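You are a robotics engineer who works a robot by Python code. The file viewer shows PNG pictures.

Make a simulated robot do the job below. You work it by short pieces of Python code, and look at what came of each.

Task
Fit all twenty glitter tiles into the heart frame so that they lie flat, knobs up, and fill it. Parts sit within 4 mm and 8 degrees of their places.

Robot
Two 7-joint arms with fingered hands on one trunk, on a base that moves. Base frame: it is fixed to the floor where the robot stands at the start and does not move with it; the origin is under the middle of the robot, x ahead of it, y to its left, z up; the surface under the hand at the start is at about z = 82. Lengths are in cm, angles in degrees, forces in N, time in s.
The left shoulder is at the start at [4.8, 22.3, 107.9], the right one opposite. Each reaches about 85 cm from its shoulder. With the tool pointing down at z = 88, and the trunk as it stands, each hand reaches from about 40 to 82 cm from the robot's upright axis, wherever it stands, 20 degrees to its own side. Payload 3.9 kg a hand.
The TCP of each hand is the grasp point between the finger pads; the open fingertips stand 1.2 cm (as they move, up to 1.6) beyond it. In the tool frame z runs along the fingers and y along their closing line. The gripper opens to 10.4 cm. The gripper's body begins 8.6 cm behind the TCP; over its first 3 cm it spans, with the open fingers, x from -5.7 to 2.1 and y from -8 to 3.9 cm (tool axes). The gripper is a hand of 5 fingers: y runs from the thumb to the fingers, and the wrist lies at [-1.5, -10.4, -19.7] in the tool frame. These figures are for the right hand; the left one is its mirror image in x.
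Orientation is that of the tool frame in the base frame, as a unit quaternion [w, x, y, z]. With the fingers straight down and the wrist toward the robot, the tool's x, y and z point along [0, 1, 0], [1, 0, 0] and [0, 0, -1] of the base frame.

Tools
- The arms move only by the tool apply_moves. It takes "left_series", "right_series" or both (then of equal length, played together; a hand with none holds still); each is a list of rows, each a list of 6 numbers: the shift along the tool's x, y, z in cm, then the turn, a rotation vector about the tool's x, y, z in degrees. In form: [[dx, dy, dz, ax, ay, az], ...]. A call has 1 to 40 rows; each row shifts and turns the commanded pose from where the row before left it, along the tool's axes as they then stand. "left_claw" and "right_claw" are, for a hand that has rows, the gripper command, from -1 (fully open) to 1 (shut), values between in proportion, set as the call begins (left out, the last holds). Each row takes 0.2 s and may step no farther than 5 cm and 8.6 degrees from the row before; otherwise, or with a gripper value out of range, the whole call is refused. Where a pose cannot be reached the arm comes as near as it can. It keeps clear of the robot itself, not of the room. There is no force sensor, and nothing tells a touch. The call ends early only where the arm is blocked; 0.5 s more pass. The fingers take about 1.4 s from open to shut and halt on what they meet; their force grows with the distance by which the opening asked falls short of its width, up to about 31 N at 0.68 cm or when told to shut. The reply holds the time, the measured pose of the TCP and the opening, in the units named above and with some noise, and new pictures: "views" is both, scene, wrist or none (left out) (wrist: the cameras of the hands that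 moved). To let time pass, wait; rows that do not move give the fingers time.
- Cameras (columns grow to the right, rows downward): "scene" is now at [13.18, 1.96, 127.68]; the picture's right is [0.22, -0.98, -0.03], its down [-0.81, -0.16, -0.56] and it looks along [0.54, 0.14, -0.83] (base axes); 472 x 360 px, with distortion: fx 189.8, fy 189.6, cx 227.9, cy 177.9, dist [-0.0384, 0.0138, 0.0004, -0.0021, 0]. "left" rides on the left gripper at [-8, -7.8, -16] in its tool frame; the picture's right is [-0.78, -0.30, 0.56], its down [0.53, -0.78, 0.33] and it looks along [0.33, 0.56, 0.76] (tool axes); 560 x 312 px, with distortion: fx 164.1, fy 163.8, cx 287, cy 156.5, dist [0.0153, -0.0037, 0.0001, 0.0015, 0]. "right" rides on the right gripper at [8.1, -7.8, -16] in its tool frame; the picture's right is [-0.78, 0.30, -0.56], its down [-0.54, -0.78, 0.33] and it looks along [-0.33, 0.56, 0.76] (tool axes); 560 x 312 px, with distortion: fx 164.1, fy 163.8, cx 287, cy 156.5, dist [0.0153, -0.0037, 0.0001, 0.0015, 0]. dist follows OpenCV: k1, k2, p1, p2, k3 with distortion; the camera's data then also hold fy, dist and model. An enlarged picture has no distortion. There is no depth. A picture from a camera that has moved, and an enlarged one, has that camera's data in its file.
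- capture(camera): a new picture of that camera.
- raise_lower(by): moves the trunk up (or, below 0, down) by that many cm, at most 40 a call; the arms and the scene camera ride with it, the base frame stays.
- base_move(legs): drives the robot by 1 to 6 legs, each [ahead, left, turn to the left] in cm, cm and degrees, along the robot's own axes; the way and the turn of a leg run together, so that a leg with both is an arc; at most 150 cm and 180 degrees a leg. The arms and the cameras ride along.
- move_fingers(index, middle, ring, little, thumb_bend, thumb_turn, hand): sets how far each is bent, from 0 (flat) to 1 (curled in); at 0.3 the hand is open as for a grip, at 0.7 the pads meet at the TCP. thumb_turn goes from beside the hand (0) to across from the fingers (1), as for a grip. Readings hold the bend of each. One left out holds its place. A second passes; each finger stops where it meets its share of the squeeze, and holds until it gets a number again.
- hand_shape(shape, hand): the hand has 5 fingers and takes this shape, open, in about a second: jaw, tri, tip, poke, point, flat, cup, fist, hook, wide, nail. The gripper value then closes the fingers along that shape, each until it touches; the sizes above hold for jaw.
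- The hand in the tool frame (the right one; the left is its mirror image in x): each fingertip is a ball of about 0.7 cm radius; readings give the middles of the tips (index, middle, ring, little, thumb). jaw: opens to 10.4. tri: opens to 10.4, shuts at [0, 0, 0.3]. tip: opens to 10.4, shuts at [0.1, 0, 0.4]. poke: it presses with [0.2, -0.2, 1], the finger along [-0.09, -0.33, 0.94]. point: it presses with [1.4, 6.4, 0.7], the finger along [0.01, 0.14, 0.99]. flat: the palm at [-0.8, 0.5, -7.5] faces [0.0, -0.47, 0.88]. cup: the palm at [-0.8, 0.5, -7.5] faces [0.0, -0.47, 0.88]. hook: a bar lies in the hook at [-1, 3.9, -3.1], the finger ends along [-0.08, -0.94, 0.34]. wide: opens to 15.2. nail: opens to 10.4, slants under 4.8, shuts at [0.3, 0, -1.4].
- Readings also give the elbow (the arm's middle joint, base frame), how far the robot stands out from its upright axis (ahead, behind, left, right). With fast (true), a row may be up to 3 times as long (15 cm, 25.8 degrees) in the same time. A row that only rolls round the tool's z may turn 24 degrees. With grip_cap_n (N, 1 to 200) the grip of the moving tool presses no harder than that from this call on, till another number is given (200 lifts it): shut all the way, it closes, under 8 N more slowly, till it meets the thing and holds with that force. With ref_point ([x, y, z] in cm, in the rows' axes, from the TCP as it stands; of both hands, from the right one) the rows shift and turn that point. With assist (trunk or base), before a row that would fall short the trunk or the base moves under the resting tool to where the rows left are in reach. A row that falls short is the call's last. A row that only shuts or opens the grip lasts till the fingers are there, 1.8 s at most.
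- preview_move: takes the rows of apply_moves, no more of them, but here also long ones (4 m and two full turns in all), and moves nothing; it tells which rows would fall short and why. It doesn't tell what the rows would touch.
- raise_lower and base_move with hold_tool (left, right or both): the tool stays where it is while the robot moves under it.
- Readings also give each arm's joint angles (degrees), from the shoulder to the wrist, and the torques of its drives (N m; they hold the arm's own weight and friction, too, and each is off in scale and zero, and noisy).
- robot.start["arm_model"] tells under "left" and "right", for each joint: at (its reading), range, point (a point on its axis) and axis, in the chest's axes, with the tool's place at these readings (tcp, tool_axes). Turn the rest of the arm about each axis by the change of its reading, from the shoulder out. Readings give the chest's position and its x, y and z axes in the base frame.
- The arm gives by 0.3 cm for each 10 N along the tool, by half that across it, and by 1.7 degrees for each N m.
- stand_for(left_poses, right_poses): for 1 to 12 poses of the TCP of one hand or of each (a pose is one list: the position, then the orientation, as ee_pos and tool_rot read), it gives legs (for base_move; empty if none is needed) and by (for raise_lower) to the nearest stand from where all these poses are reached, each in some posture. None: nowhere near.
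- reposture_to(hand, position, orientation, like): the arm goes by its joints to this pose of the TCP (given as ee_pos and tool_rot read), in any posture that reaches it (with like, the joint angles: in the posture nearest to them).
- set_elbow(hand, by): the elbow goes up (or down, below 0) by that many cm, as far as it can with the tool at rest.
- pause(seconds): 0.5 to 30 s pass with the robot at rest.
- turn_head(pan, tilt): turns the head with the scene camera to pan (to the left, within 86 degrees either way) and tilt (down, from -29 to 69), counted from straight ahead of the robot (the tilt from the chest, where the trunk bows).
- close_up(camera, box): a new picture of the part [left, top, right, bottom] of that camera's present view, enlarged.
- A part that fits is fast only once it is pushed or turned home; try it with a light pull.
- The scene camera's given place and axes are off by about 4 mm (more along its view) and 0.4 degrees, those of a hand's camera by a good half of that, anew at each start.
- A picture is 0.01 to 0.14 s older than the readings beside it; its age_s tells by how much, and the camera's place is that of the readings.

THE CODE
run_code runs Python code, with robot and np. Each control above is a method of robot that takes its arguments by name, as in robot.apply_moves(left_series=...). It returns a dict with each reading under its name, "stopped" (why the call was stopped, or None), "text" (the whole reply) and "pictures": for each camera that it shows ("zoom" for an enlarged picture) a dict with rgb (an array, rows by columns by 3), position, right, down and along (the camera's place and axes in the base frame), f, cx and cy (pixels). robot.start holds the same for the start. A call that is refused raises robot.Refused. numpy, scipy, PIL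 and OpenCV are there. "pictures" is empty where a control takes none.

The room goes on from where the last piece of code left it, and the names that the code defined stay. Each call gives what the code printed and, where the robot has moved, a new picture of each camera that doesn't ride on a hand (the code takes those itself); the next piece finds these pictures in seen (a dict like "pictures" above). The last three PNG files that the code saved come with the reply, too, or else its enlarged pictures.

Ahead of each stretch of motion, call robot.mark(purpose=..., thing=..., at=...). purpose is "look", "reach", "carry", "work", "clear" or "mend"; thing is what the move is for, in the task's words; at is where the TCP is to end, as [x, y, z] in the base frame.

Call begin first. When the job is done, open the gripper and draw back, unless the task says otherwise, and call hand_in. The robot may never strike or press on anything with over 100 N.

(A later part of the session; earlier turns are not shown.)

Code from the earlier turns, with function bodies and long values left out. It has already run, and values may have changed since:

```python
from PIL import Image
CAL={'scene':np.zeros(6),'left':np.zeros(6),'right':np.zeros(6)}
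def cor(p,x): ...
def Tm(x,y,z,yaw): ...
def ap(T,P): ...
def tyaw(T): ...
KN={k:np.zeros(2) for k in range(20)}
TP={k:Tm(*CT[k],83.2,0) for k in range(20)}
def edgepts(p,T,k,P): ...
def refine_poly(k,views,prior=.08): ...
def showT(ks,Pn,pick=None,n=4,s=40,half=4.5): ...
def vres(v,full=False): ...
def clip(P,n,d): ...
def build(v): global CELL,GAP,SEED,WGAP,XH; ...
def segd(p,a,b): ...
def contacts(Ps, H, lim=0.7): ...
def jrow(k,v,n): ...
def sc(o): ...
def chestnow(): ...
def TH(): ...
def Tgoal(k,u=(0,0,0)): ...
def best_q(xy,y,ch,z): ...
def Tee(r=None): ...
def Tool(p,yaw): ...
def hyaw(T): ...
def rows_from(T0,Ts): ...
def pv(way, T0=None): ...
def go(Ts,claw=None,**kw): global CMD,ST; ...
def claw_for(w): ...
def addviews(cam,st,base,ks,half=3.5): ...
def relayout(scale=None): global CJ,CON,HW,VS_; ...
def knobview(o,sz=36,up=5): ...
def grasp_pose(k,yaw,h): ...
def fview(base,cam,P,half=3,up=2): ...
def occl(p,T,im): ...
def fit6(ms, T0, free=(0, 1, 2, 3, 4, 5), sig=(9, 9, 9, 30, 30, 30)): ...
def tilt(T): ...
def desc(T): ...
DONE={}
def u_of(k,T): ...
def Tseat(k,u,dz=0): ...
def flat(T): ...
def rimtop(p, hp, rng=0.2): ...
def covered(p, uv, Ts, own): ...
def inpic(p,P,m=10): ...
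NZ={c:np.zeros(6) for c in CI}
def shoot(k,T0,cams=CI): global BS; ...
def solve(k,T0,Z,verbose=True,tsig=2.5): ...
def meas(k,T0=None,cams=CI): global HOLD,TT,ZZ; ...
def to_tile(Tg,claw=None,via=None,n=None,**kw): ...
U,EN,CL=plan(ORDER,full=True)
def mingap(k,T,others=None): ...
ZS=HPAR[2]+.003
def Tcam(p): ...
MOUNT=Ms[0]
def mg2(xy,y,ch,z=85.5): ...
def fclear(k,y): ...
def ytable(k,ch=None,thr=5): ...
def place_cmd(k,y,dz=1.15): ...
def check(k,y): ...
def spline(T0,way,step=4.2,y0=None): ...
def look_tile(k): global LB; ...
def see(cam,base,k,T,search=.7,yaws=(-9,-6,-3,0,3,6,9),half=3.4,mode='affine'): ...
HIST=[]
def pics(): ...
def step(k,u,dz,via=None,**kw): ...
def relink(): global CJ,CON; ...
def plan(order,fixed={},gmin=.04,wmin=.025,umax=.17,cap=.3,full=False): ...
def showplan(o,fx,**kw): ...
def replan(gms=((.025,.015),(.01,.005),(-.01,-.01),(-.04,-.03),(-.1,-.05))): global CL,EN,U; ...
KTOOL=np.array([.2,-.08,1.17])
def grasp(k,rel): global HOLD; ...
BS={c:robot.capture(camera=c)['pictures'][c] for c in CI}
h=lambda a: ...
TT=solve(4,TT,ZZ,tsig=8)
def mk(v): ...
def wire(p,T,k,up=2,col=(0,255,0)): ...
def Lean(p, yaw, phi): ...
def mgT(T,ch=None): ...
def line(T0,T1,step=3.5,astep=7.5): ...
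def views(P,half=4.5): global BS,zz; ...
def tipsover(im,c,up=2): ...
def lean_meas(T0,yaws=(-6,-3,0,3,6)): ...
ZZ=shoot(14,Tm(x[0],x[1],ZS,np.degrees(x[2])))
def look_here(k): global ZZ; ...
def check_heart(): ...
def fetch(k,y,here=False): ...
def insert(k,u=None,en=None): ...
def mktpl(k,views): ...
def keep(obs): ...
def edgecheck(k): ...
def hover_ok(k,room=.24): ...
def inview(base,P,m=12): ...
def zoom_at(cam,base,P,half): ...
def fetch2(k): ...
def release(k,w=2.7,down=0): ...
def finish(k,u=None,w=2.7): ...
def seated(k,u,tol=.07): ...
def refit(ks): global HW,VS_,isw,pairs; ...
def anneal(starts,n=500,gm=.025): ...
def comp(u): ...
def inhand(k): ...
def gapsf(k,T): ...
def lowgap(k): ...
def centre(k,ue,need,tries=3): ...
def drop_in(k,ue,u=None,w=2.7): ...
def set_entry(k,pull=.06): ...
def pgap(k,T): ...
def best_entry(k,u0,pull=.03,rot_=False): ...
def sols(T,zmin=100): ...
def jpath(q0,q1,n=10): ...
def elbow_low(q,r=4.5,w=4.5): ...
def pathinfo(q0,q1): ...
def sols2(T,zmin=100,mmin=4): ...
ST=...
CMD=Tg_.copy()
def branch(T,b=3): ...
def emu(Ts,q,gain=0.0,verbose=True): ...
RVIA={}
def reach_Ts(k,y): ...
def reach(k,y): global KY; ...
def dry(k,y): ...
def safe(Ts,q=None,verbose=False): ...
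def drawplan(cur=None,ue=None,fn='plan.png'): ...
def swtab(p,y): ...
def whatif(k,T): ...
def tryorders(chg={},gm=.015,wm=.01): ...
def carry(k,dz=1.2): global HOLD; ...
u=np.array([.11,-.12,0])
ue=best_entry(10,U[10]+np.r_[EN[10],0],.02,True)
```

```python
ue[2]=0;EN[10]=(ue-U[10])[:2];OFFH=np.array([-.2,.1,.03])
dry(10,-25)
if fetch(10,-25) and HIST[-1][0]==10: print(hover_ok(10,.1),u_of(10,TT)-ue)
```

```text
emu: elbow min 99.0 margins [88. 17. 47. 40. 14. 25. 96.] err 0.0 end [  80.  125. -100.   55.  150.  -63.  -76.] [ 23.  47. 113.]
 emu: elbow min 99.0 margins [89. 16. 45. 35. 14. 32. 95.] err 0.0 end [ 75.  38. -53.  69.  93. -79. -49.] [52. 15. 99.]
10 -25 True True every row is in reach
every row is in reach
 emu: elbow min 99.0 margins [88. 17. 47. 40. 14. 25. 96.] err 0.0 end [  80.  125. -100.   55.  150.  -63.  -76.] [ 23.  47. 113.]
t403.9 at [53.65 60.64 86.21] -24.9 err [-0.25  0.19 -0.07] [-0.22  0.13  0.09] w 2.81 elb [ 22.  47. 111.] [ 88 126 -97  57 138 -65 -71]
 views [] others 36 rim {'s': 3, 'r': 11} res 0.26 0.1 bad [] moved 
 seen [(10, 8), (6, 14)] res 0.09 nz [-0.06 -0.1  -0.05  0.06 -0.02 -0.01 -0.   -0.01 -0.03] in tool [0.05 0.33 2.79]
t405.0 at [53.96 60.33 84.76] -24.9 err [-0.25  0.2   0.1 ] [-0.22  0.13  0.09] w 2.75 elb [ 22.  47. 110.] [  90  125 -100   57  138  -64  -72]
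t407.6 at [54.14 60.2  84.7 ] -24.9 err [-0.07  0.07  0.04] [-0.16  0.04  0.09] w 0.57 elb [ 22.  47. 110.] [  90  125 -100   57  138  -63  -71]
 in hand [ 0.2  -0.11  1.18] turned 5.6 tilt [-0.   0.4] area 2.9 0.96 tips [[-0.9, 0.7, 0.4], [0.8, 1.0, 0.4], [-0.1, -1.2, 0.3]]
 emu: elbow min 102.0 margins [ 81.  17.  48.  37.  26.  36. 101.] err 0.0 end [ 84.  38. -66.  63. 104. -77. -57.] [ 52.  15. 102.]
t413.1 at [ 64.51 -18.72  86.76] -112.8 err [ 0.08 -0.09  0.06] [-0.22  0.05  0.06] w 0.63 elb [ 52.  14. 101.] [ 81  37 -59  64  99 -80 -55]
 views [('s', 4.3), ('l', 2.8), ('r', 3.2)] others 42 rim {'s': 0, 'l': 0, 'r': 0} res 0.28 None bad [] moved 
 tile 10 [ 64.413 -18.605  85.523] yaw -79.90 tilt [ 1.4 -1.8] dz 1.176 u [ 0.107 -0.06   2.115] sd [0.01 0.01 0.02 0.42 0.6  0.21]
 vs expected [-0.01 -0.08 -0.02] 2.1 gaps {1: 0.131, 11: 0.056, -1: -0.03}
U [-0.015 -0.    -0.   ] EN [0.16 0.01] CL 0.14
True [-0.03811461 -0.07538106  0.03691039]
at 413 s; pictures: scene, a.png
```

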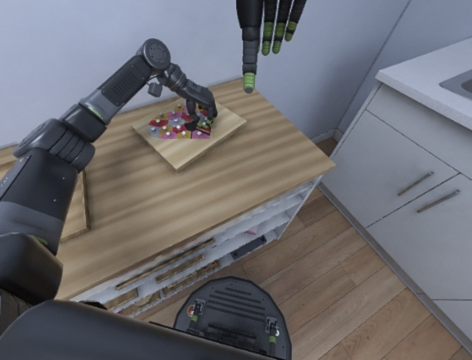

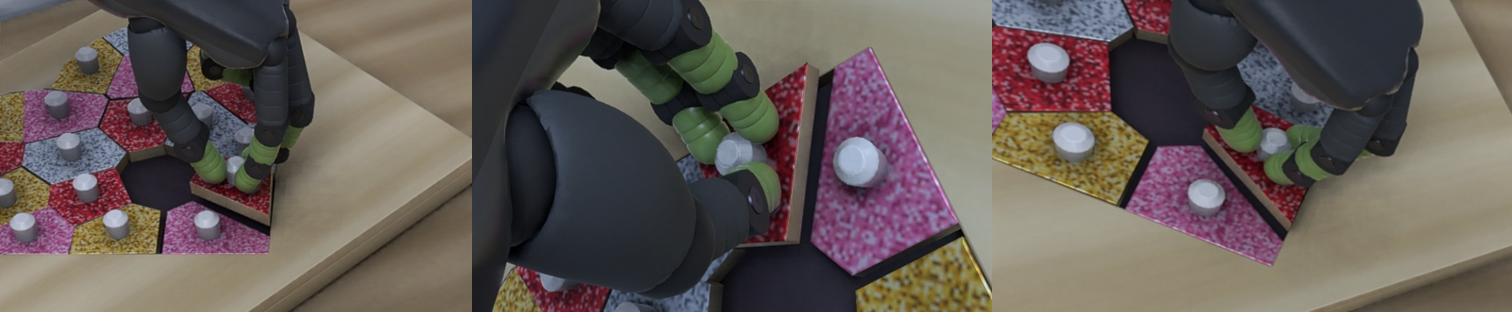

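```python
u=np.array([-.06,0.0,0]);print(mingap(10,Tseat(10,u)))
if centre(10,ue,.085): drop_in(10,ue,u)
```

```text
{1: 0.103, 11: 0.272, -1: 0.007}
t414.5 at [ 64.52 -18.44  86.48] -115.0 err [ 0.11  0.07 -0.03] [0.32 0.23 0.08] w 0.62 elb [ 52.  15. 101.] [ 81  38 -60  66 101 -79 -58]
 views [('s', 4.1), ('l', 2.8), ('r', 3.0)] others 41 rim {'s': 2, 'l': 0, 'r': 0} res 0.31 0.11 bad [] moved 
 tile 10 [ 64.414 -18.408  85.343] yaw -82.28 tilt [ 0.1 -0.3] dz 0.996 u [ 0.178  0.123 -0.272] sd [0.01 0.01 0.02 0.39 0.61 0.2 ]
 asked [ 0.01  0.08 -0.2 ] miss [-0.01  0.11  0.02] -0.27 gaps {1: 0.014, 11: 0.226, -1: 0.254}
t415.2 at [ 64.41 -18.53  86.53] -114.6 err [-0.    0.09  0.04] [-0.16  0.1   0.16] w 0.62 elb [ 52.  15. 101.] [ 80  38 -60  66 101 -78 -58]
 views [('s', 4.0), ('l', 2.8), ('r', 3.1)] others 40 rim {'s': 0, 'l': 1, 'r': 0} res 0.31 1.68 bad [] moved 
 tile 10 [ 64.454 -18.562  85.356] yaw -83.10 tilt [0.  1.2] dz 1.009 u [ 0.16  -0.035 -1.093] sd [0.01 0.01 0.02 0.38 0.62 0.19]
 asked [ 0.01 -0.11 -0.02] miss [ 0.03 -0.04  0.03] -1.09 gaps {1: 0.12, 11: 0.135, -1: 0.103}
t416.1 at [ 64.44 -18.63  85.93] -113.9 err [ 0.06 -0.03 -0.05] [-0.46  0.05 -0.22] w 0.6 elb [ 52.  15. 100.] [ 80  38 -61  66 100 -78 -57]
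 views [('s', 4.0), ('l', 2.8), ('r', 3.1)] others 37 rim {'s': 0, 'l': 0, 'r': 0} res 0.34 None bad [] moved 
 tile 10 [ 64.346 -18.516  84.789] yaw -82.75 tilt [ 0.2 -0.6] dz 0.443 u [ 0.076  0.046 -0.736] sd [0.01 0.01 0.02 0.4  0.63 0.2 ]
 asked [-0.03  0.04 -0.51] miss [-0.08  0.   -0.06] -0.74 gaps {1: 0.046, 11: 0.242, -1: 0.112}
t416.8 at [ 64.27 -18.73  85.42] -113.1 err [-0.   -0.05 -0.12] [ 0.21  0.1  -0.13] w 0.6 elb [ 52.  15. 101.] [ 79  39 -61  67  99 -77 -56]
 views [('s', 4.0), ('l', 2.9), ('r', 3.1)] others 35 rim {'s': 0, 'l': 0, 'r': 0} res 0.28 None bad [] moved 
 tile 10 [ 64.178 -18.52   84.354] yaw -81.95 tilt [-0.  -0.1] dz 0.007 u [-0.082  0.104  0.061] sd [0.01 0.01 0.02 0.41 0.63 0.2 ]
 asked [-0.11 -0.09 -0.44] miss [-0.06  0.09  0.01] 0.06 gaps {1: -0.003, 11: 0.376, -1: 0.061}
t417.4 at [ 64.27 -18.64  85.5 ] -113.1 err [-0.06  0.13 -0.03] [ 0.33  0.06 -0.07] w 0.6 elb [ 52.  15. 101.] [ 80  38 -61  67  99 -77 -56]
 views [('s', 3.9), ('l', 2.9), ('r', 3.1)] others 36 rim {'s': 0, 'l': 0, 'r': 0} res 0.25 None bad [] moved 
 tile 10 [ 64.287 -18.581  84.394] yaw -82.10 tilt [ 0.2 -0.6] dz 0.047 u [-0.003  0.007 -0.085] sd [0.01 0.01 0.02 0.41 0.64 0.2 ]
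 asked [ 0.06 -0.09 -0.01] miss [0.05 0.03 0.05] -0.08 gaps {1: 0.101, 11: 0.255, -1: 0.05}
t418.1 at [ 64.27 -18.66  85.48] -113.1 err [-0.06  0.11 -0.  ] [ 0.22  0.09 -0.07] w 0.54 elb [ 52.  15. 101.] [ 80  38 -61  67  99 -77 -56]
t419.9 at [ 64.28 -18.67  85.47] -113.1 err [-0.05  0.1  -0.01] [ 0.22  0.09 -0.07] w 3.05 elb [ 52.  15. 100.] [ 80  38 -61  67  99 -77 -56]
 views [('s', 7.1), ('l', 6.7), ('r', 7.6)] others 35 rim {'s': 0, 'l': 1, 'r': 0} res 0.24 0.26 bad [] moved  14:[ 0.03 -0.01 -0.13] 4:[ 0.02  0.02 -0.14] 2:[0.03 0.01 0.6 ] 1:[0.26 0.25 3.37]
 tile 10 [ 64.334 -18.61   84.347] yaw -81.64 tilt [ 0.  -0.1] dz -0.0 u [ 0.031 -0.037  0.371] sd [0.01 0.01 0.01 0.24 0.36 0.14]
 release moved [ 0.05 -0.03 -0.05] 0.46 gaps {1: 0.06, 11: 0.19, -1: 0.025}
 knob in tool [ 0.26 -0.1   1.19] tips [[-0.8, 2.0, 0.4], [0.8, 2.0, 0.3], [0.0, -2.4, 0.3]]
plan gm -0.04 6:-0.01
at 420 s; pictures: scene, a.png
```

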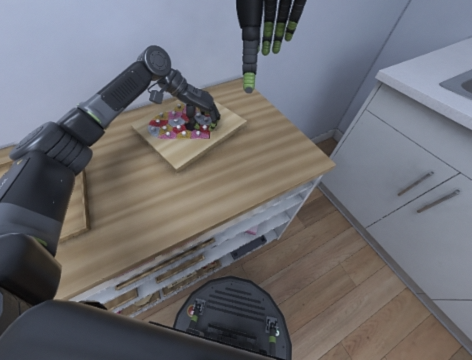

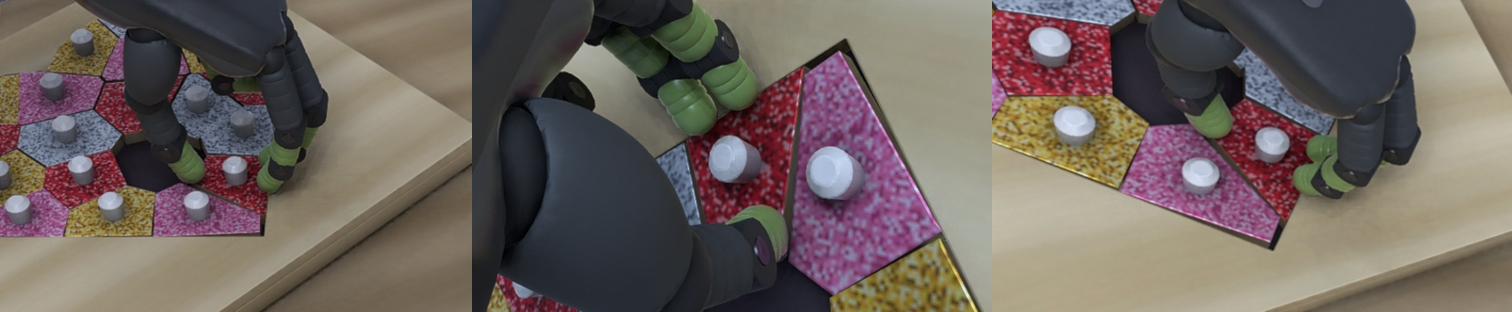

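```python
print({j:(u_of(j,T)*[1,1,57.3]).round(2).tolist() for j,T in DONE.items()})
print(mingap(1,DONE[1]),KN[1],KN[10],KTOOL,tyaw(TH()))
drawplan(6,U[6])
```

```text
{13: [-0.03, 0.06, -0.64], 17: [0.09, 0.03, -0.55], 7: [0.01, 0.04, -0.26], 14: [0.02, 0.19, -0.86], 4: [0.13, 0.13, -0.54], 0: [0.12, 0.08, 0.17], 9: [0.1, 0.11, 0.02], 3: [0.13, 0.17, -0.55], 2: [0.16, 0.2, 1.56], 1: [0.27, 0.15, 3.48], 19: [0.11, 0.02, -0.84], 12: [0.05, -0.03, -0.19], 5: [-0.0, -0.01, -0.8], 15: [0.15, -0.08, -0.51], 18: [0.02, 0.12, 1.04], 16: [0.06, -0.05, -0.47], 8: [0.01, 0.0, -1.06], 11: [0.13, -0.13, -1.05], 10: [0.03, -0.04, 0.38]}
{2: -0.003, 10: 0.06, -1: -0.006} [0.01261779 0.01927015] [-0.00550286  0.03652824] [ 0.2  -0.08  1.17] 21.18767688409765
at 420 s; pictures: plan.png
```

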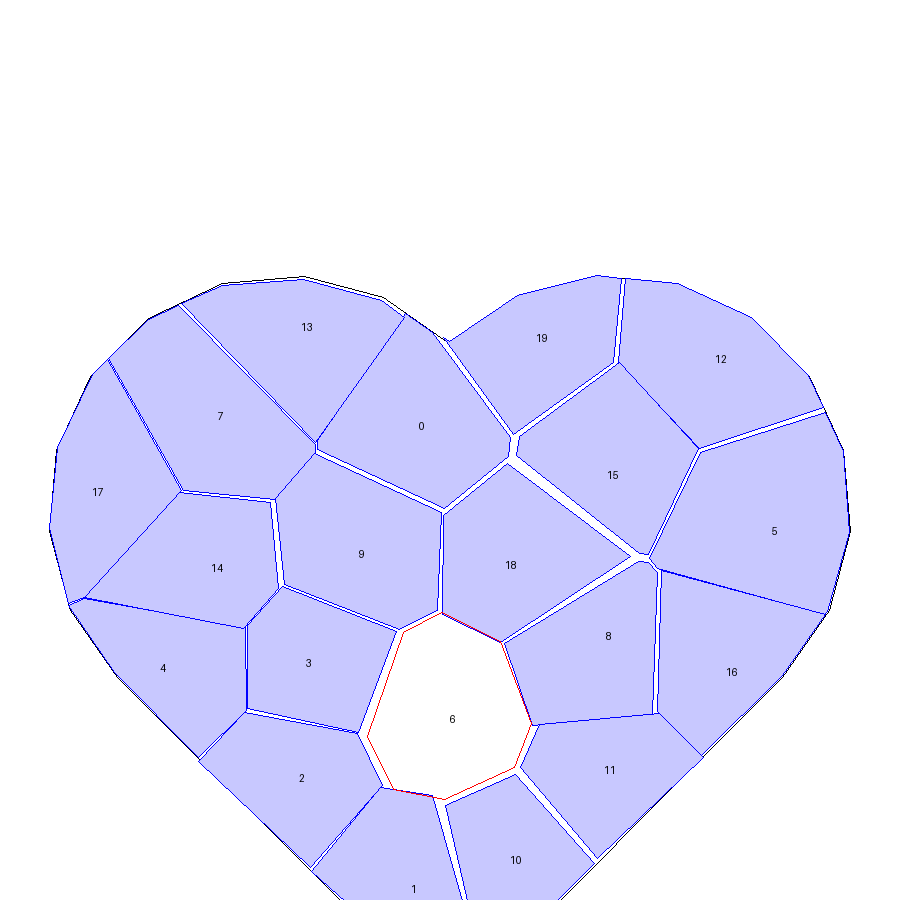

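```python
kin=np.array([.26,-.1,1.19]);off=ap(TT,KN[10])-ap(CMD,kin);print('true minus commanded',off.round(2))
tips=np.array(ST['left_fingertips'])[[0,1,4]]
K1=ap(DONE[1],KN[1]);ang=np.radians(-133);dv=np.array([np.cos(ang),np.sin(ang),0])
def push_pose(dist,yaw,h):
    T=Tool([0,0,0],yaw);th=K1-dv*dist;T[:2,3]=th[:2]-(T[:3,:3]@tips[2])[:2];T[2,3]=ZS+h;T[:3,3]-=off;return T
def clearances(T):
    W=ap(T,tips)+off if False else (T[:3,:3]@tips.T).T+T[:3,3]+off
    return [{j:round(float(np.linalg.norm(w[:2]-ap(Tj,KN[j])[:2])-1.4),2) for j,Tj in DONE.items() if np.linalg.norm(w[:2]-Tj[:2,3])<2.9} for w in W]
for yaw in (-113,-120,-126):
    print(yaw,mg2(K1[:2],yaw,chestnow()),clearances(push_pose(1.8,yaw,1.36)),clearances(push_pose(.85,yaw,1.36)))
print(clearances(CMD),CMD[:3,3],push_pose(1.8,-120,1.36)[:3,3])
```

```text
true minus commanded [-0.27  0.21  0.04]
-113 46.782480175971344 [{1: 1.3}, {10: 0.14}, {1: 0.4}] [{}, {10: 0.95}, {1: -0.55}]
-120 42.22929590964701 [{1: 1.26}, {10: 0.65}, {1: 0.4}] [{}, {10: 1.4}, {1: -0.55}]
-126 38.26090258710883 [{1: 1.26}, {1: 1.41, 10: 1.09}, {1: 0.4}] [{}, {}, {1: -0.55}]
[{10: 0.94}, {10: 0.75}, {1: 1.13, 10: 0.93}] [ 64.32923619 -18.76977464  85.48346418] [ 62.84544917 -16.72302292  85.66260219]
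at 420 s; pictures: none, as the robot has not moved
```

```python
A=push_pose(1.85,-123,1.36);B1=push_pose(1.12,-123,1.36)
robot.mark(purpose='mend',thing='glitter tile at the tip of the heart',at=[float(x) for x in push_pose(.9,-123,1.36)[:3,3]])
up=[]
for dz in(.35,.9,1.5,1.9):
    T=CMD.copy();T[2,3]+=dz;up.append(T)
def upz(T,z): T=T.copy();T[2,3]=z;return T
zt=up[-1][2,3];Ts=up+[Tool(up[-1][:3,3]*(1-f)+upz(A,zt)[:3,3]*f,-113-10*f) for f in (.3,.7,1)]+[upz(A,z) for z in (zt-.5,zt-1.1,A[2,3]+.15,A[2,3])]+[push_pose(d,-123,1.36) for d in (1.6,1.35,1.12)]
go(Ts)
def look1(j=1):
    global ZZ,TT
    ZZ=shoot(j,DONE[j]);TT=solve(j,DONE[j],ZZ);pics()
    LB=BS['left'];rel=MOUNT@np.linalg.inv(Tcam(LB))@Tcam(cor(LB,'left'))@np.linalg.inv(Tcam(cor(LB,CAL['left']+NZ['left'])))@TT
    kt=ap(rel,KN[j]);th=np.array(ST['left_fingertips'])[4];print(' knob in tool',kt.round(2),'thumb',th,'dist',np.linalg.norm((kt-th)[:2]).round(2),'gaps',mingap(j,TT))
    if solve.last['n']>=2 and abs(TT[2,3]-ZS)<.07 and np.abs(tilt(TT)).max()<1.6: DONE[j]=Tm(*TT[:2,3],ZS,tyaw(TT));replan()
look1()
```

```text
t423.1 at [ 62.2  -17.08  85.58] -123.0 err [-0.07  0.07 -0.08] [-0.25 -0.04  0.01] w 2.86 elb [ 52.  15. 101.] [ 79  38 -59  68 102 -84 -63]
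 views [('s', 6.6), ('l', 6.0), ('r', 7.2)] others 33 rim {'s': 0, 'l': 0, 'r': 0} res 0.23 None bad [] moved  19:[-0.04  0.01  0.06]
 tile 1 [ 62.33  -15.984  84.341] yaw -156.97 tilt [ 0.  -0.1] dz -0.006 u [-0.028 -0.016  0.894] sd [0.01 0.01 0.01 0.37 0.35 0.15]
 knob in tool [-0.22 -0.97  1.27] thumb [ 0.01 -2.13  0.34] dist 1.18 gaps {2: 0.362, 10: 0.105, -1: -0.007}
plan gm 0.025 6:0.11
at 423 s; pictures: scene, a.png
```

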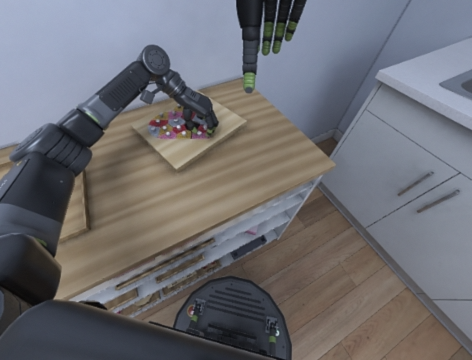

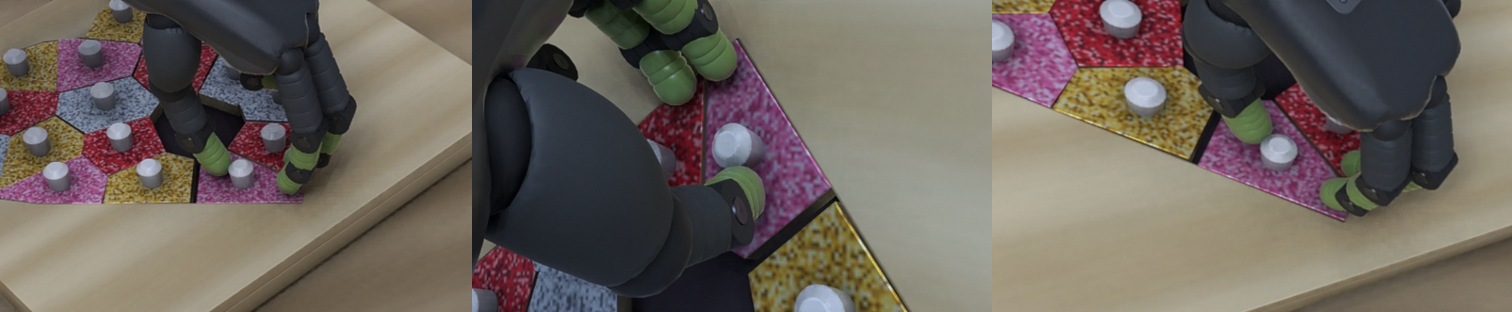

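```python
k=6;print(U[6],EN[6],CL[6]);ue=best_entry(6,U[6]+np.r_[EN[6],0],.005,True);ytable(6);drawplan(6,ue)
u18=u_of(18,DONE[18]);u8=u_of(8,DONE[8]);print(u18,u8,mingap(18,DONE[18]),mingap(8,DONE[8]),mingap(10,DONE[10]))
tryorders({18:u18+[.1,0,0]});tryorders({18:u18+[.12,-.05,0],8:u8+[.12,-.05,0]})
```

```text
[-0.         -0.          0.01772917] [0.00942311 0.09555183] 0.10938278493947329
 entry [0.02 0.1  1.01] {1: 0.121, 2: 0.108, 3: 0.159, 8: 0.127, 9: 0.158, 10: 0.123, 11: 0.232, 18: 0.1}
6 [62.8 52.3] [ 68.  -15.1] 34 -60>-26:10/49/1.2 -50>-16:23/43/1.2 -40>-6:35/40/1.3 -30>4:31/34/1.6 -20>14:28/32/1.7 -10>24:26/28/1.6 0>34:25/26/1.4 10>44:24/22/1.1 20>54:23/21/0.9 30>64:24/17/0.8 40>74:25/16/0.9 50>84:27/11/1.0
[0.02307539 0.11360913 0.01772917] [ 0.0099672   0.01162105 -0.01897702] {0: 0.129, 5: 0.572, 8: 0.093, 9: 0.08, 15: 0.248} {5: 0.124, 11: -0.008, 15: 0.256, 16: 0.137, 18: 0.093} {1: 0.105, 11: 0.183, -1: 0.034}
(6,) [(0.12, [-0.0, -0.0, 0.35])]
(6,) [(0.155, [-0.0, -0.0, 0.35])]
at 423 s; pictures: plan.png
```

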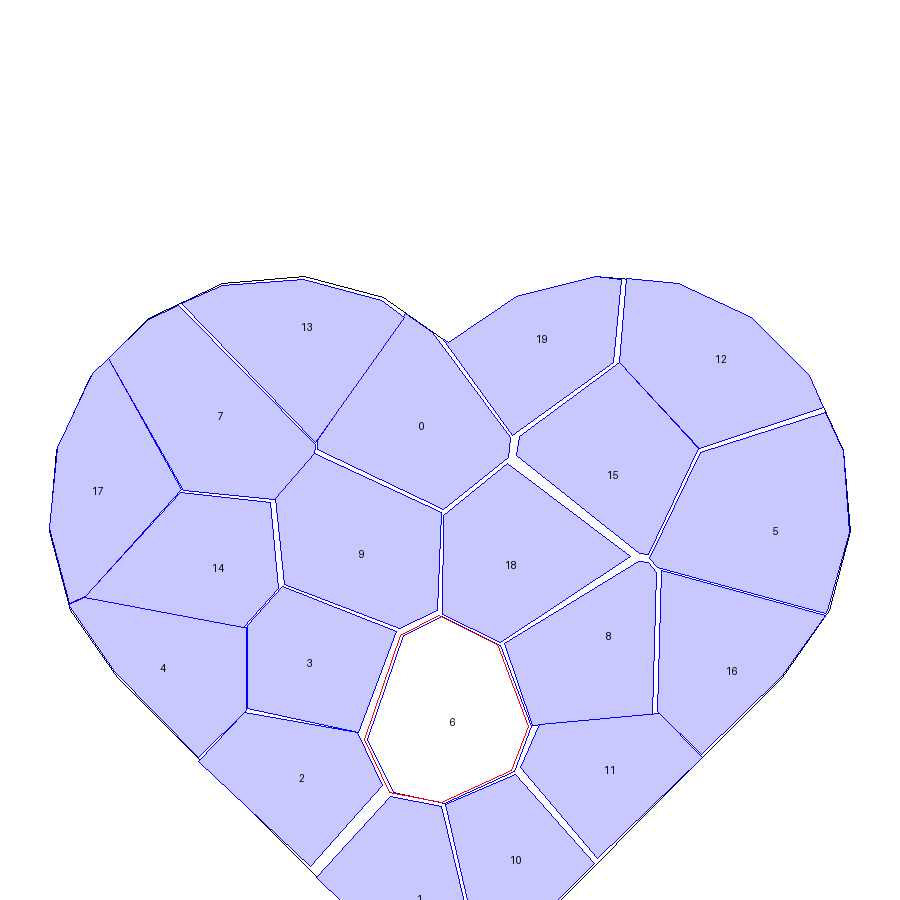

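```python
BACK=-dv*.45
def reach_Ts(k,y):
    T0=CMD.copy();T0[:3,3]+=BACK;p=T0[:3,3];y0=hyaw(CMD);g=ap(TP[k],KN[k])+[0,0,2.8];up=[]
    for dz in(0,.1,.45,1.0,1.7):
        T=T0.copy();T[2,3]+=dz;up.append(T)
    return up+spline(up[-1],[([p[0],p[1],90],y0)]+RVIA.get(k,[])+[([g[0],g[1],90],y),(g,y)]),g
EN[6]=(ue-U[6])[:2];U[6][2]=ue[2];OFFH=np.array([.0,.15,0]);KTOOL=np.array([.2,-.08,1.22])
dry(6,-50)
if fetch(6,-50) and HIST[-1][0]==6: print(hover_ok(6,.09),u_of(6,TT)-ue)
```

```text
emu: elbow min 100.0 margins [88. 34. 56. 41. 15. 28. 83.] err 0.0 end [ 75. 107. -91.  43. 149. -76. -89.] [ 33.  44. 111.]
 emu: elbow min 111.0 margins [12.  0. 54. 30. 14. 38. 82.] err 0.0 end [-54. 145.  41.  94.  70. -49.  88.] [ 50.  14. 120.]
6 -50 True True every row is in reach
every row is in reach
 emu: elbow min 100.0 margins [88. 34. 56. 41. 15. 28. 83.] err 0.0 end [ 75. 107. -91.  43. 149. -76. -89.] [ 33.  44. 111.]
t429.0 at [62.68 52.5  86.32] -49.9 err [-0.1   0.14  0.04] [0.18 0.19 0.13] w 2.8 elb [ 32.  45. 110.] [ 80 108 -90  46 143 -76 -86]
 views [] others 38 rim {'s': 0, 'r': 0} res 0.24 None bad [] moved 
 seen [(6, 12)] res 0.13 nz [ 0.04 -0.   -0.06 -0.02  0.02 -0.01  0.01  0.   -0.1 ] in tool [0.17 0.19 2.85]
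t429.9 at [62.99 52.11 84.69] -49.9 err [ 0.05 -0.02  0.04] [0.18 0.19 0.13] w 2.8 elb [ 32.  45. 110.] [ 82 107 -95  46 145 -74 -87]
t432.1 at [62.98 52.13 84.72] -49.9 err [ 0.04 -0.    0.07] [0.18 0.19 0.13] w 0.45 elb [ 32.  45. 110.] [ 82 107 -95  46 145 -74 -87]
 in hand [0.23 0.01 1.21] turned 1.6 tilt [ 0.6 -0.4] area 5.6 0.94 tips [[-0.8, 0.7, 0.4], [1.0, 1.0, 0.4], [-0.1, -1.1, 0.3]]
 emu: elbow min 97.0 margins [89. 29. 54. 30. 19. 22. 85.] err 0.0 end [ 71.  40. -53.  93.  38. -90.  57.] [51. 17. 97.]
t437.0 at [ 68.   -15.39  86.76] -16.0 err [ 0.12 -0.02  0.01] [-0.18 -0.14  0.01] w 0.43 elb [50. 16. 96.] [ 69  39 -50  94  36 -91  56]
 views [('s', 5.6), ('l', 4.1), ('r', 3.7)] others 44 rim {'s': 0, 'l': 10, 'r': 0} res 0.21 0.18 bad [] moved 
 tile 6 [ 68.044 -15.108  85.507] yaw 35.57 tilt [0.5 0.3] dz 1.16 u [ 0.037 -0.001  1.155] sd [0.01 0.01 0.01 0.29 0.23 0.15]
 vs expected [ 0.05 -0.09 -0.04] 0.1 gaps {1: 0.158, 2: 0.207, 3: 0.239, 8: 0.027, 9: 0.187, 10: 0.1, 11: 0.148, 18: 0.041}
U [-0.    -0.     0.018] EN [0.02 0.1 ] CL 0.11
True [ 0.01640463 -0.09837494  0.00256952]
at 437 s; pictures: scene, a.png
```

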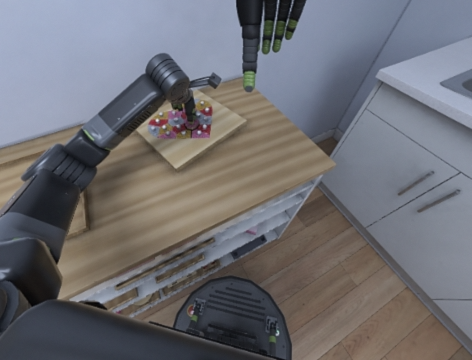

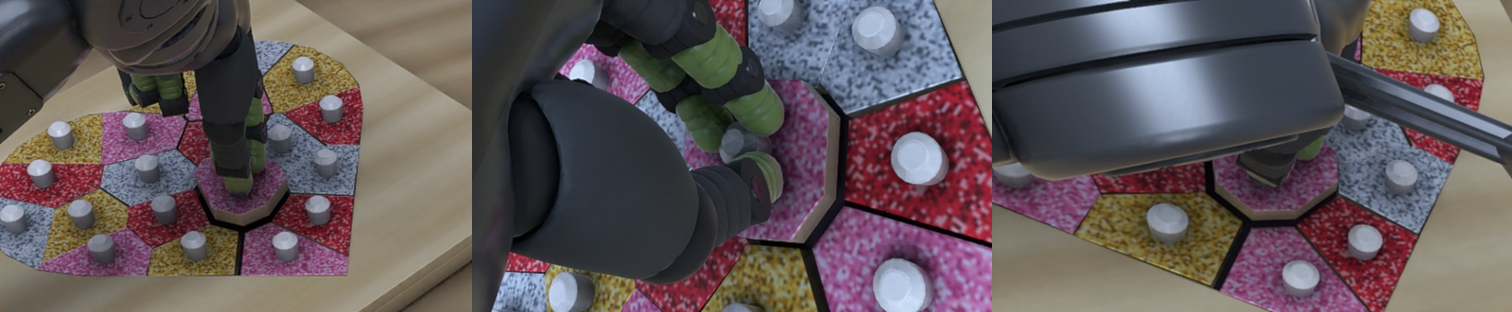

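```python
ue=best_entry(6,ue,.005,True)
ok=centre(6,ue,.06,tries=3);print(ok,lowgap(6))
if ok:
    step(6,ue,.5);print('entered?',TT[2,3]-ZS,tilt(TT),lowgap(6))
```

```text
entry [0.02 0.1  0.97] {1: 0.124, 2: 0.108, 3: 0.161, 8: 0.128, 9: 0.165, 10: 0.127, 11: 0.233, 18: 0.102}
t437.6 at [ 67.89 -15.27  86.54] -16.1 err [ 0.07  0.03 -0.03] [-0.15 -0.05  0.1 ] w 0.43 elb [50. 17. 96.] [ 69  39 -50  94  35 -92  56]
 views [('s', 5.3), ('l', 3.8), ('r', 3.7)] others 42 rim {'s': 0, 'l': 10, 'r': 0} res 0.23 0.17 bad [] moved 
 tile 6 [ 67.99  -14.968  85.273] yaw 35.69 tilt [-0.1 -0.2] dz 0.926 u [0.037 0.149 1.279] sd [0.01 0.01 0.01 0.29 0.23 0.14]
 asked [-0.05  0.08 -0.18] miss [-0.    0.06 -0.05] 0.31 gaps {1: 0.127, 2: 0.081, 3: 0.1, 8: 0.158, 9: 0.122, 10: 0.159, 11: 0.282, 18: 0.101}
True 0.081
t438.9 at [ 67.89 -15.3   86.09] -16.6 err [ 0.07  0.05 -0.06] [ 0.09 -0.24 -0.08] w 0.43 elb [50. 17. 96.] [ 68  39 -50  94  35 -91  56]
 views [('s', 5.2), ('l', 3.8), ('r', 2.4)] others 42 rim {'s': 0, 'l': 11, 'r': 0} res 0.22 0.23 bad [] moved 
 tile 6 [ 67.952 -15.008  84.897] yaw 35.20 tilt [ 0.  -0.1] dz 0.55 u [-0.013  0.125  0.786] sd [0.01 0.01 0.01 0.3  0.23 0.15]
 asked [ 0.   -0.06 -0.43] miss [-0.04  0.02  0.05] -0.19 gaps {1: 0.086, 2: 0.066, 3: 0.152, 8: 0.168, 9: 0.184, 10: 0.111, 11: 0.249, 18: 0.138}
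entered? 0.5498459332143426 [ 0.04181082 -0.09758407] 0.066
at 439 s; pictures: scene, a.png
```

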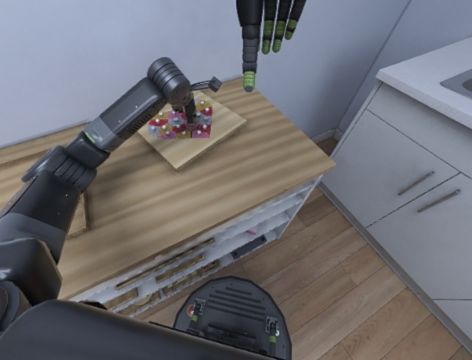

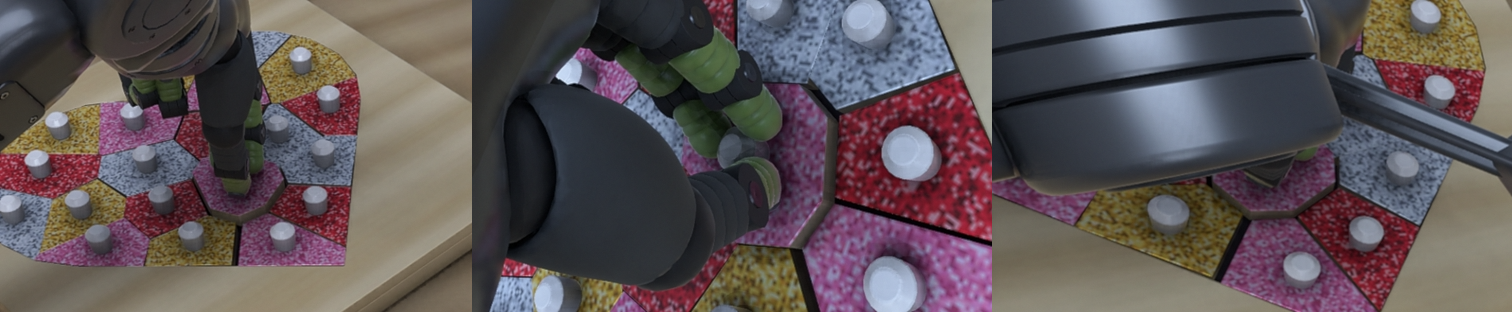

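```python
u=np.array([.02,.05,np.radians(.6)]);step(6,u,0.02)
if seated(6,u,.12): release(6,2.7,0)
else: print('not seated')
```

```text
t439.7 at [ 67.93 -15.26  85.61] -16.5 err [ 0.05  0.14 -0.01] [ 0.28 -0.13  0.18] w 0.43 elb [50. 17. 96.] [ 68  39 -50  94  34 -90  56]
 views [('s', 4.9), ('l', 3.5), ('r', 2.8)] others 41 rim {'s': 0, 'l': 10, 'r': 0} res 0.23 0.16 bad [] moved 
 tile 6 [ 67.982 -14.98   84.407] yaw 35.20 tilt [-0.1 -0.2] dz 0.06 u [0.025 0.141 0.789] sd [0.01 0.01 0.01 0.31 0.24 0.15]
 asked [ 0.06 -0.06 -0.53] miss [-0.03  0.09  0.04] 0.19 gaps {1: 0.118, 2: 0.073, 3: 0.125, 8: 0.168, 9: 0.144, 10: 0.151, 11: 0.276, 18: 0.113}
t440.4 at [ 67.91 -15.3   85.57] -16.6 err [ 0.03  0.1  -0.05] [ 0.21 -0.04  0.11] w 0.62 elb [50. 17. 96.] [ 68  39 -50  94  34 -90  56]
t442.4 at [ 67.91 -15.3   85.58] -16.6 err [ 0.03  0.1  -0.04] [ 0.21 -0.04  0.11] w 2.51 elb [50. 17. 96.] [ 68  39 -50  94  34 -90  56]
 views [('s', 5.0), ('l', 7.1), ('r', 3.1)] others 40 rim {'s': 0, 'l': 10, 'r': 0} res 0.22 0.25 bad [] moved 
 tile 6 [ 67.907 -14.976  84.341] yaw 35.76 tilt [-0.1  0. ] dz -0.006 u [-0.043  0.171  1.352] sd [0.01 0.01 0.01 0.34 0.22 0.14]
 release moved [-0.07  0.   -0.07] 0.56 gaps {1: 0.036, 2: 0.041, 3: 0.106, 8: 0.203, 9: 0.178, 10: 0.088, 11: 0.268, 18: 0.183}
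 knob in tool [ 0.31 -0.08  1.27] tips [[-1.0, 2.0, 0.4], [0.9, 2.0, 0.4], [0.0, -2.2, 0.4]]
Traceback (most recent call last):
  File "code96", line 6, in release
    return _release(k,w)
  File "code95", line 9, in release
    DONE[k]=fit6(obs,Tm(*TT[:2,3],ZS,tyaw(TT)),(0,1,5))[0];replan();return True
                                                           ~~~~~~^^
  File "code57", line 8, in replan
    r=plan(o,fx,gmin=gm,wmin=wm,umax=.19,full=True)
  File "code55", line 28, in plan
    s=linprog(c,np.array(A),np.array(b),bounds=bd,method='highs')
ValueError: Invalid input for linprog: A_ub must have exactly two dimensions, and the number of columns in A_ub must be equal to the size of c
at 442 s; pictures: scene, a.png
```

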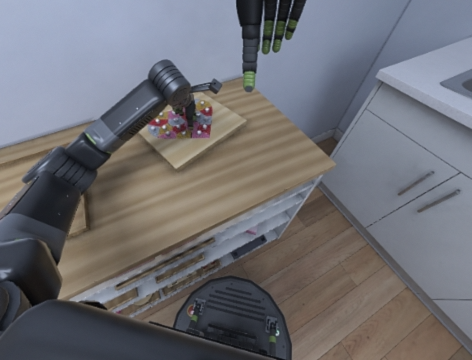

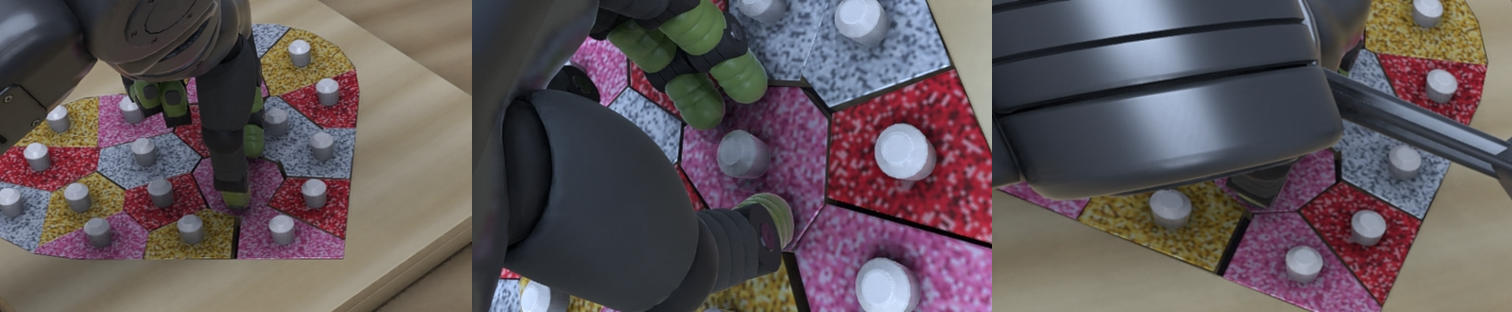

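```python
robot.mark(purpose='clear',thing='heart frame with its twenty glitter tiles',at=[60.,14.,100.])
up=[]
for dz in(.35,.9,1.6,2.8,4.2):
    T=CMD.copy();T[2,3]+=dz;up.append(T)
Ts=spline(up[-1],[([67,-13,94],-22),([60,14,100],-35)])
ok=safe(up+Ts)
if ok and go(up): go(Ts,-1.0,grip_cap_n=200)
```

```text
emu: elbow min 96.0 margins [ 97.  40.  97.  24.  69.  18. 117.] err 0.0 end [ 65. 107. -41. 120.  95. -65.  20.] [ 33.  44. 114.]
t443.8 at [ 67.86 -15.38  89.87] -16.6 err [-0.02  0.02  0.05] [ 0.21 -0.04  0.11] w 2.51 elb [51. 16. 98.] [ 72  38 -48  94  37 -95  54]
t447.3 at [ 60.1   14.01 100.02] -34.7 err [0.1  0.01 0.02] [ 0.05 -0.1   0.28] w 9.89 elb [ 33.  44. 115.] [ 58 109 -36 120  96 -63  21]
at 447 s; pictures: scene
```

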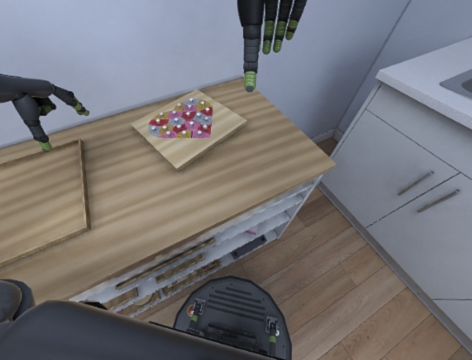

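```python
Z=shoot(None,TH(),('scene','right','left'));solve(None,TH(),Z);TO=solve.last['TO'];nz=solve.last['nz']
for j in range(20):
    obs=[(cor(z,CAL[c]+nz[c]),m) for c,z,jj,m in TO if jj==j]
    T,e,sd=fit6(obs,DONE[j],sig=(1,1,1,10,10,20));u=u_of(j,DONE[j])
    print(j,'views',len(obs),'ncc',[round(float(m['ncc']),2) for c,m in obs],'off mm',round(10*np.hypot(*u[:2]),1),'turn',round(np.degrees(u[2]),1),'dz mm',round(10*(T[2,3]-ZS),1),'tilt',tilt(T).round(1))
c0=np.mean([T[:3,3] for T in DONE.values()],0);ims=[]
for c in ('scene','right','left'):
    z=zoom_at(c,cor(BS[c],c),c0,14);im=Image.fromarray(z['rgb']);im=im.resize((im.width*2,im.height*2),Image.LANCZOS);im.save(f'final_{c}.png')
```

```text
views [] others 60 rim {'s': 0, 'r': 0, 'l': 31} res 0.3 0.41 bad [] moved 
0 views 3 ncc [0.95, 0.95, 0.96] off mm 1.3 turn 0.1 dz mm 0.1 tilt [0.2 0.1]
1 views 3 ncc [0.97, 0.98, 0.98] off mm 0.3 turn 0.8 dz mm -0.0 tilt [-0.  -0.1]
2 views 3 ncc [0.98, 0.99, 0.99] off mm 2.6 turn 1.3 dz mm -0.1 tilt [ 0.  -0.1]
3 views 3 ncc [0.98, 0.99, 0.99] off mm 2.2 turn -0.6 dz mm -0.1 tilt [-0.   0.1]
4 views 3 ncc [0.97, 0.98, 0.98] off mm 1.9 turn -0.6 dz mm 0.0 tilt [0.  0.1]
5 views 3 ncc [0.94, 0.98, 0.98] off mm 0.2 turn -0.8 dz mm -0.0 tilt [ 0.1 -0.1]
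6 views 3 ncc [0.96, 0.98, 0.98] off mm 1.8 turn 1.3 dz mm -0.0 tilt [ 0. -0.]
7 views 3 ncc [0.99, 0.99, 0.99] off mm 0.4 turn -0.3 dz mm -0.0 tilt [ 0. -0.]
8 views 3 ncc [0.96, 0.98, 0.98] off mm 0.2 turn -1.1 dz mm 0.0 tilt [ 0. -0.]
9 views 3 ncc [0.96, 0.99, 0.99] off mm 1.4 turn -0.0 dz mm 0.0 tilt [0. 0.]
10 views 3 ncc [0.98, 0.99, 0.99] off mm 0.5 turn 0.3 dz mm -0.0 tilt [ 0.  -0.1]
11 views 3 ncc [0.96, 0.97, 0.98] off mm 1.7 turn -1.1 dz mm 0.0 tilt [ 0.  -0.1]
12 views 3 ncc [0.94, 0.98, 0.98] off mm 0.6 turn -0.2 dz mm 0.0 tilt [ 0.  -0.1]
13 views 3 ncc [0.96, 0.99, 0.99] off mm 0.6 turn -0.7 dz mm -0.0 tilt [ 0. -0.]
14 views 3 ncc [0.95, 0.99, 0.99] off mm 1.9 turn -0.9 dz mm 0.1 tilt [-0.  0.]
15 views 3 ncc [0.94, 0.97, 0.97] off mm 1.5 turn -0.6 dz mm 0.0 tilt [ 0.1 -0. ]
16 views 3 ncc [0.96, 0.99, 0.99] off mm 0.7 turn -0.6 dz mm -0.0 tilt [ 0. -0.]
17 views 3 ncc [0.97, 0.98, 0.99] off mm 0.9 turn -0.6 dz mm -0.0 tilt [-0. -0.]
18 views 3 ncc [0.97, 0.99, 0.99] off mm 1.2 turn 1.0 dz mm -0.0 tilt [-0.  0.]
19 views 3 ncc [0.94, 0.97, 0.97] off mm 0.9 turn -0.8 dz mm 0.1 tilt [-0. -0.]
at 447 s; pictures: final_scene.png, final_right.png, final_left.png
```

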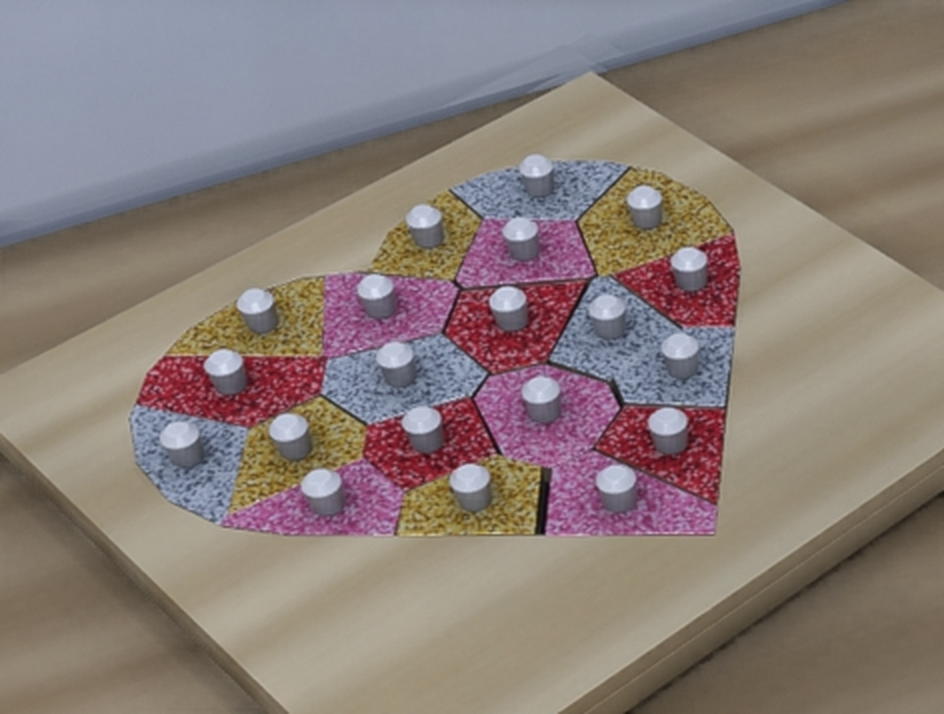

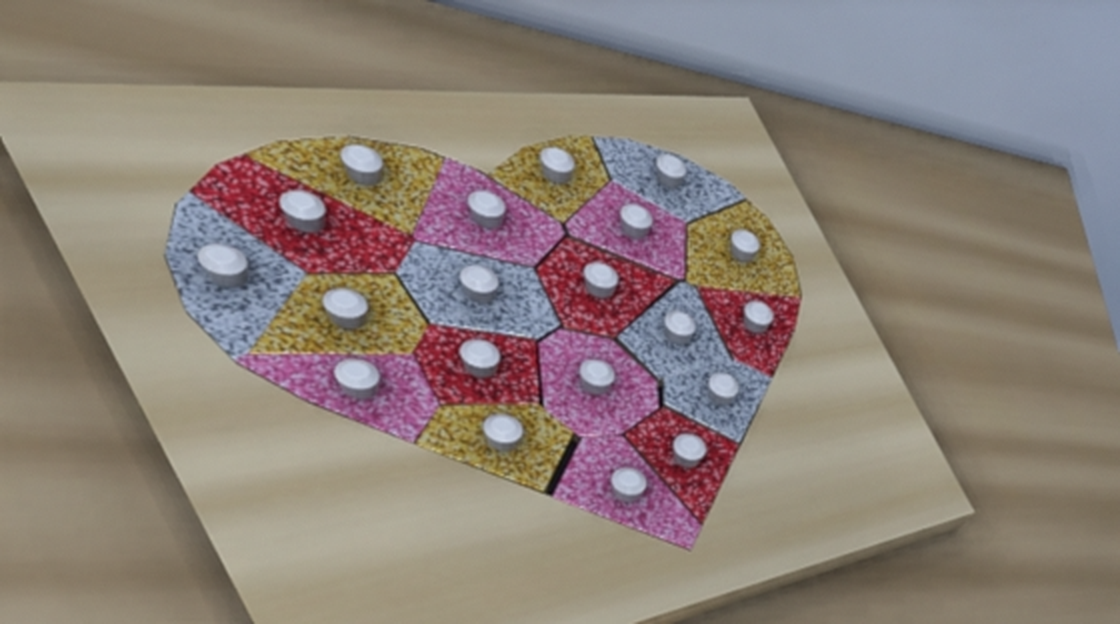

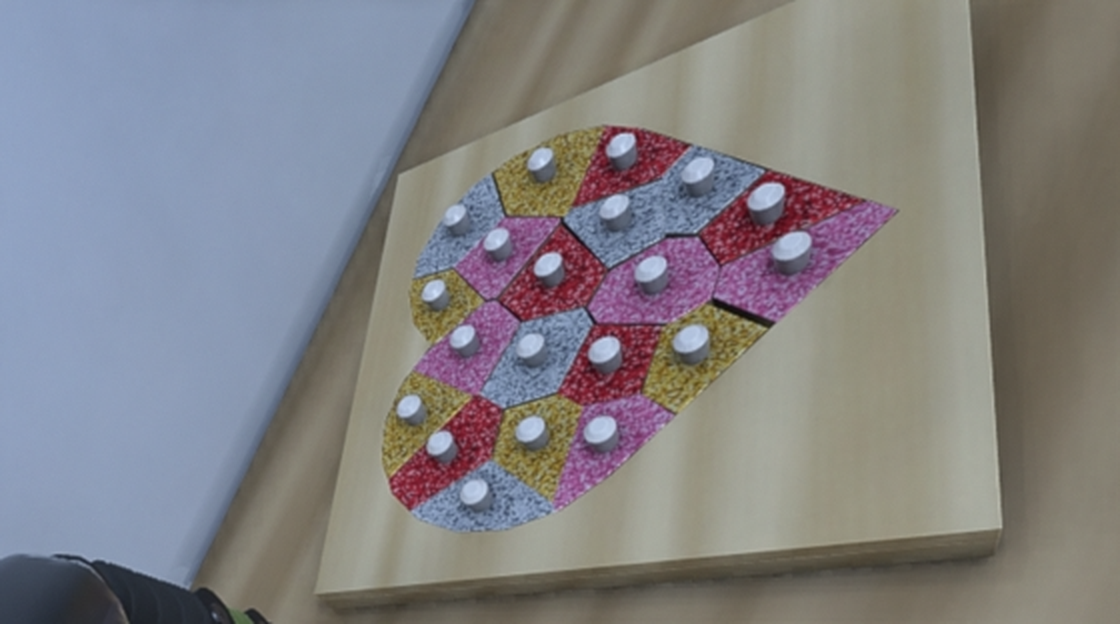

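Request:
hand_in()

```text
Handed in.
```

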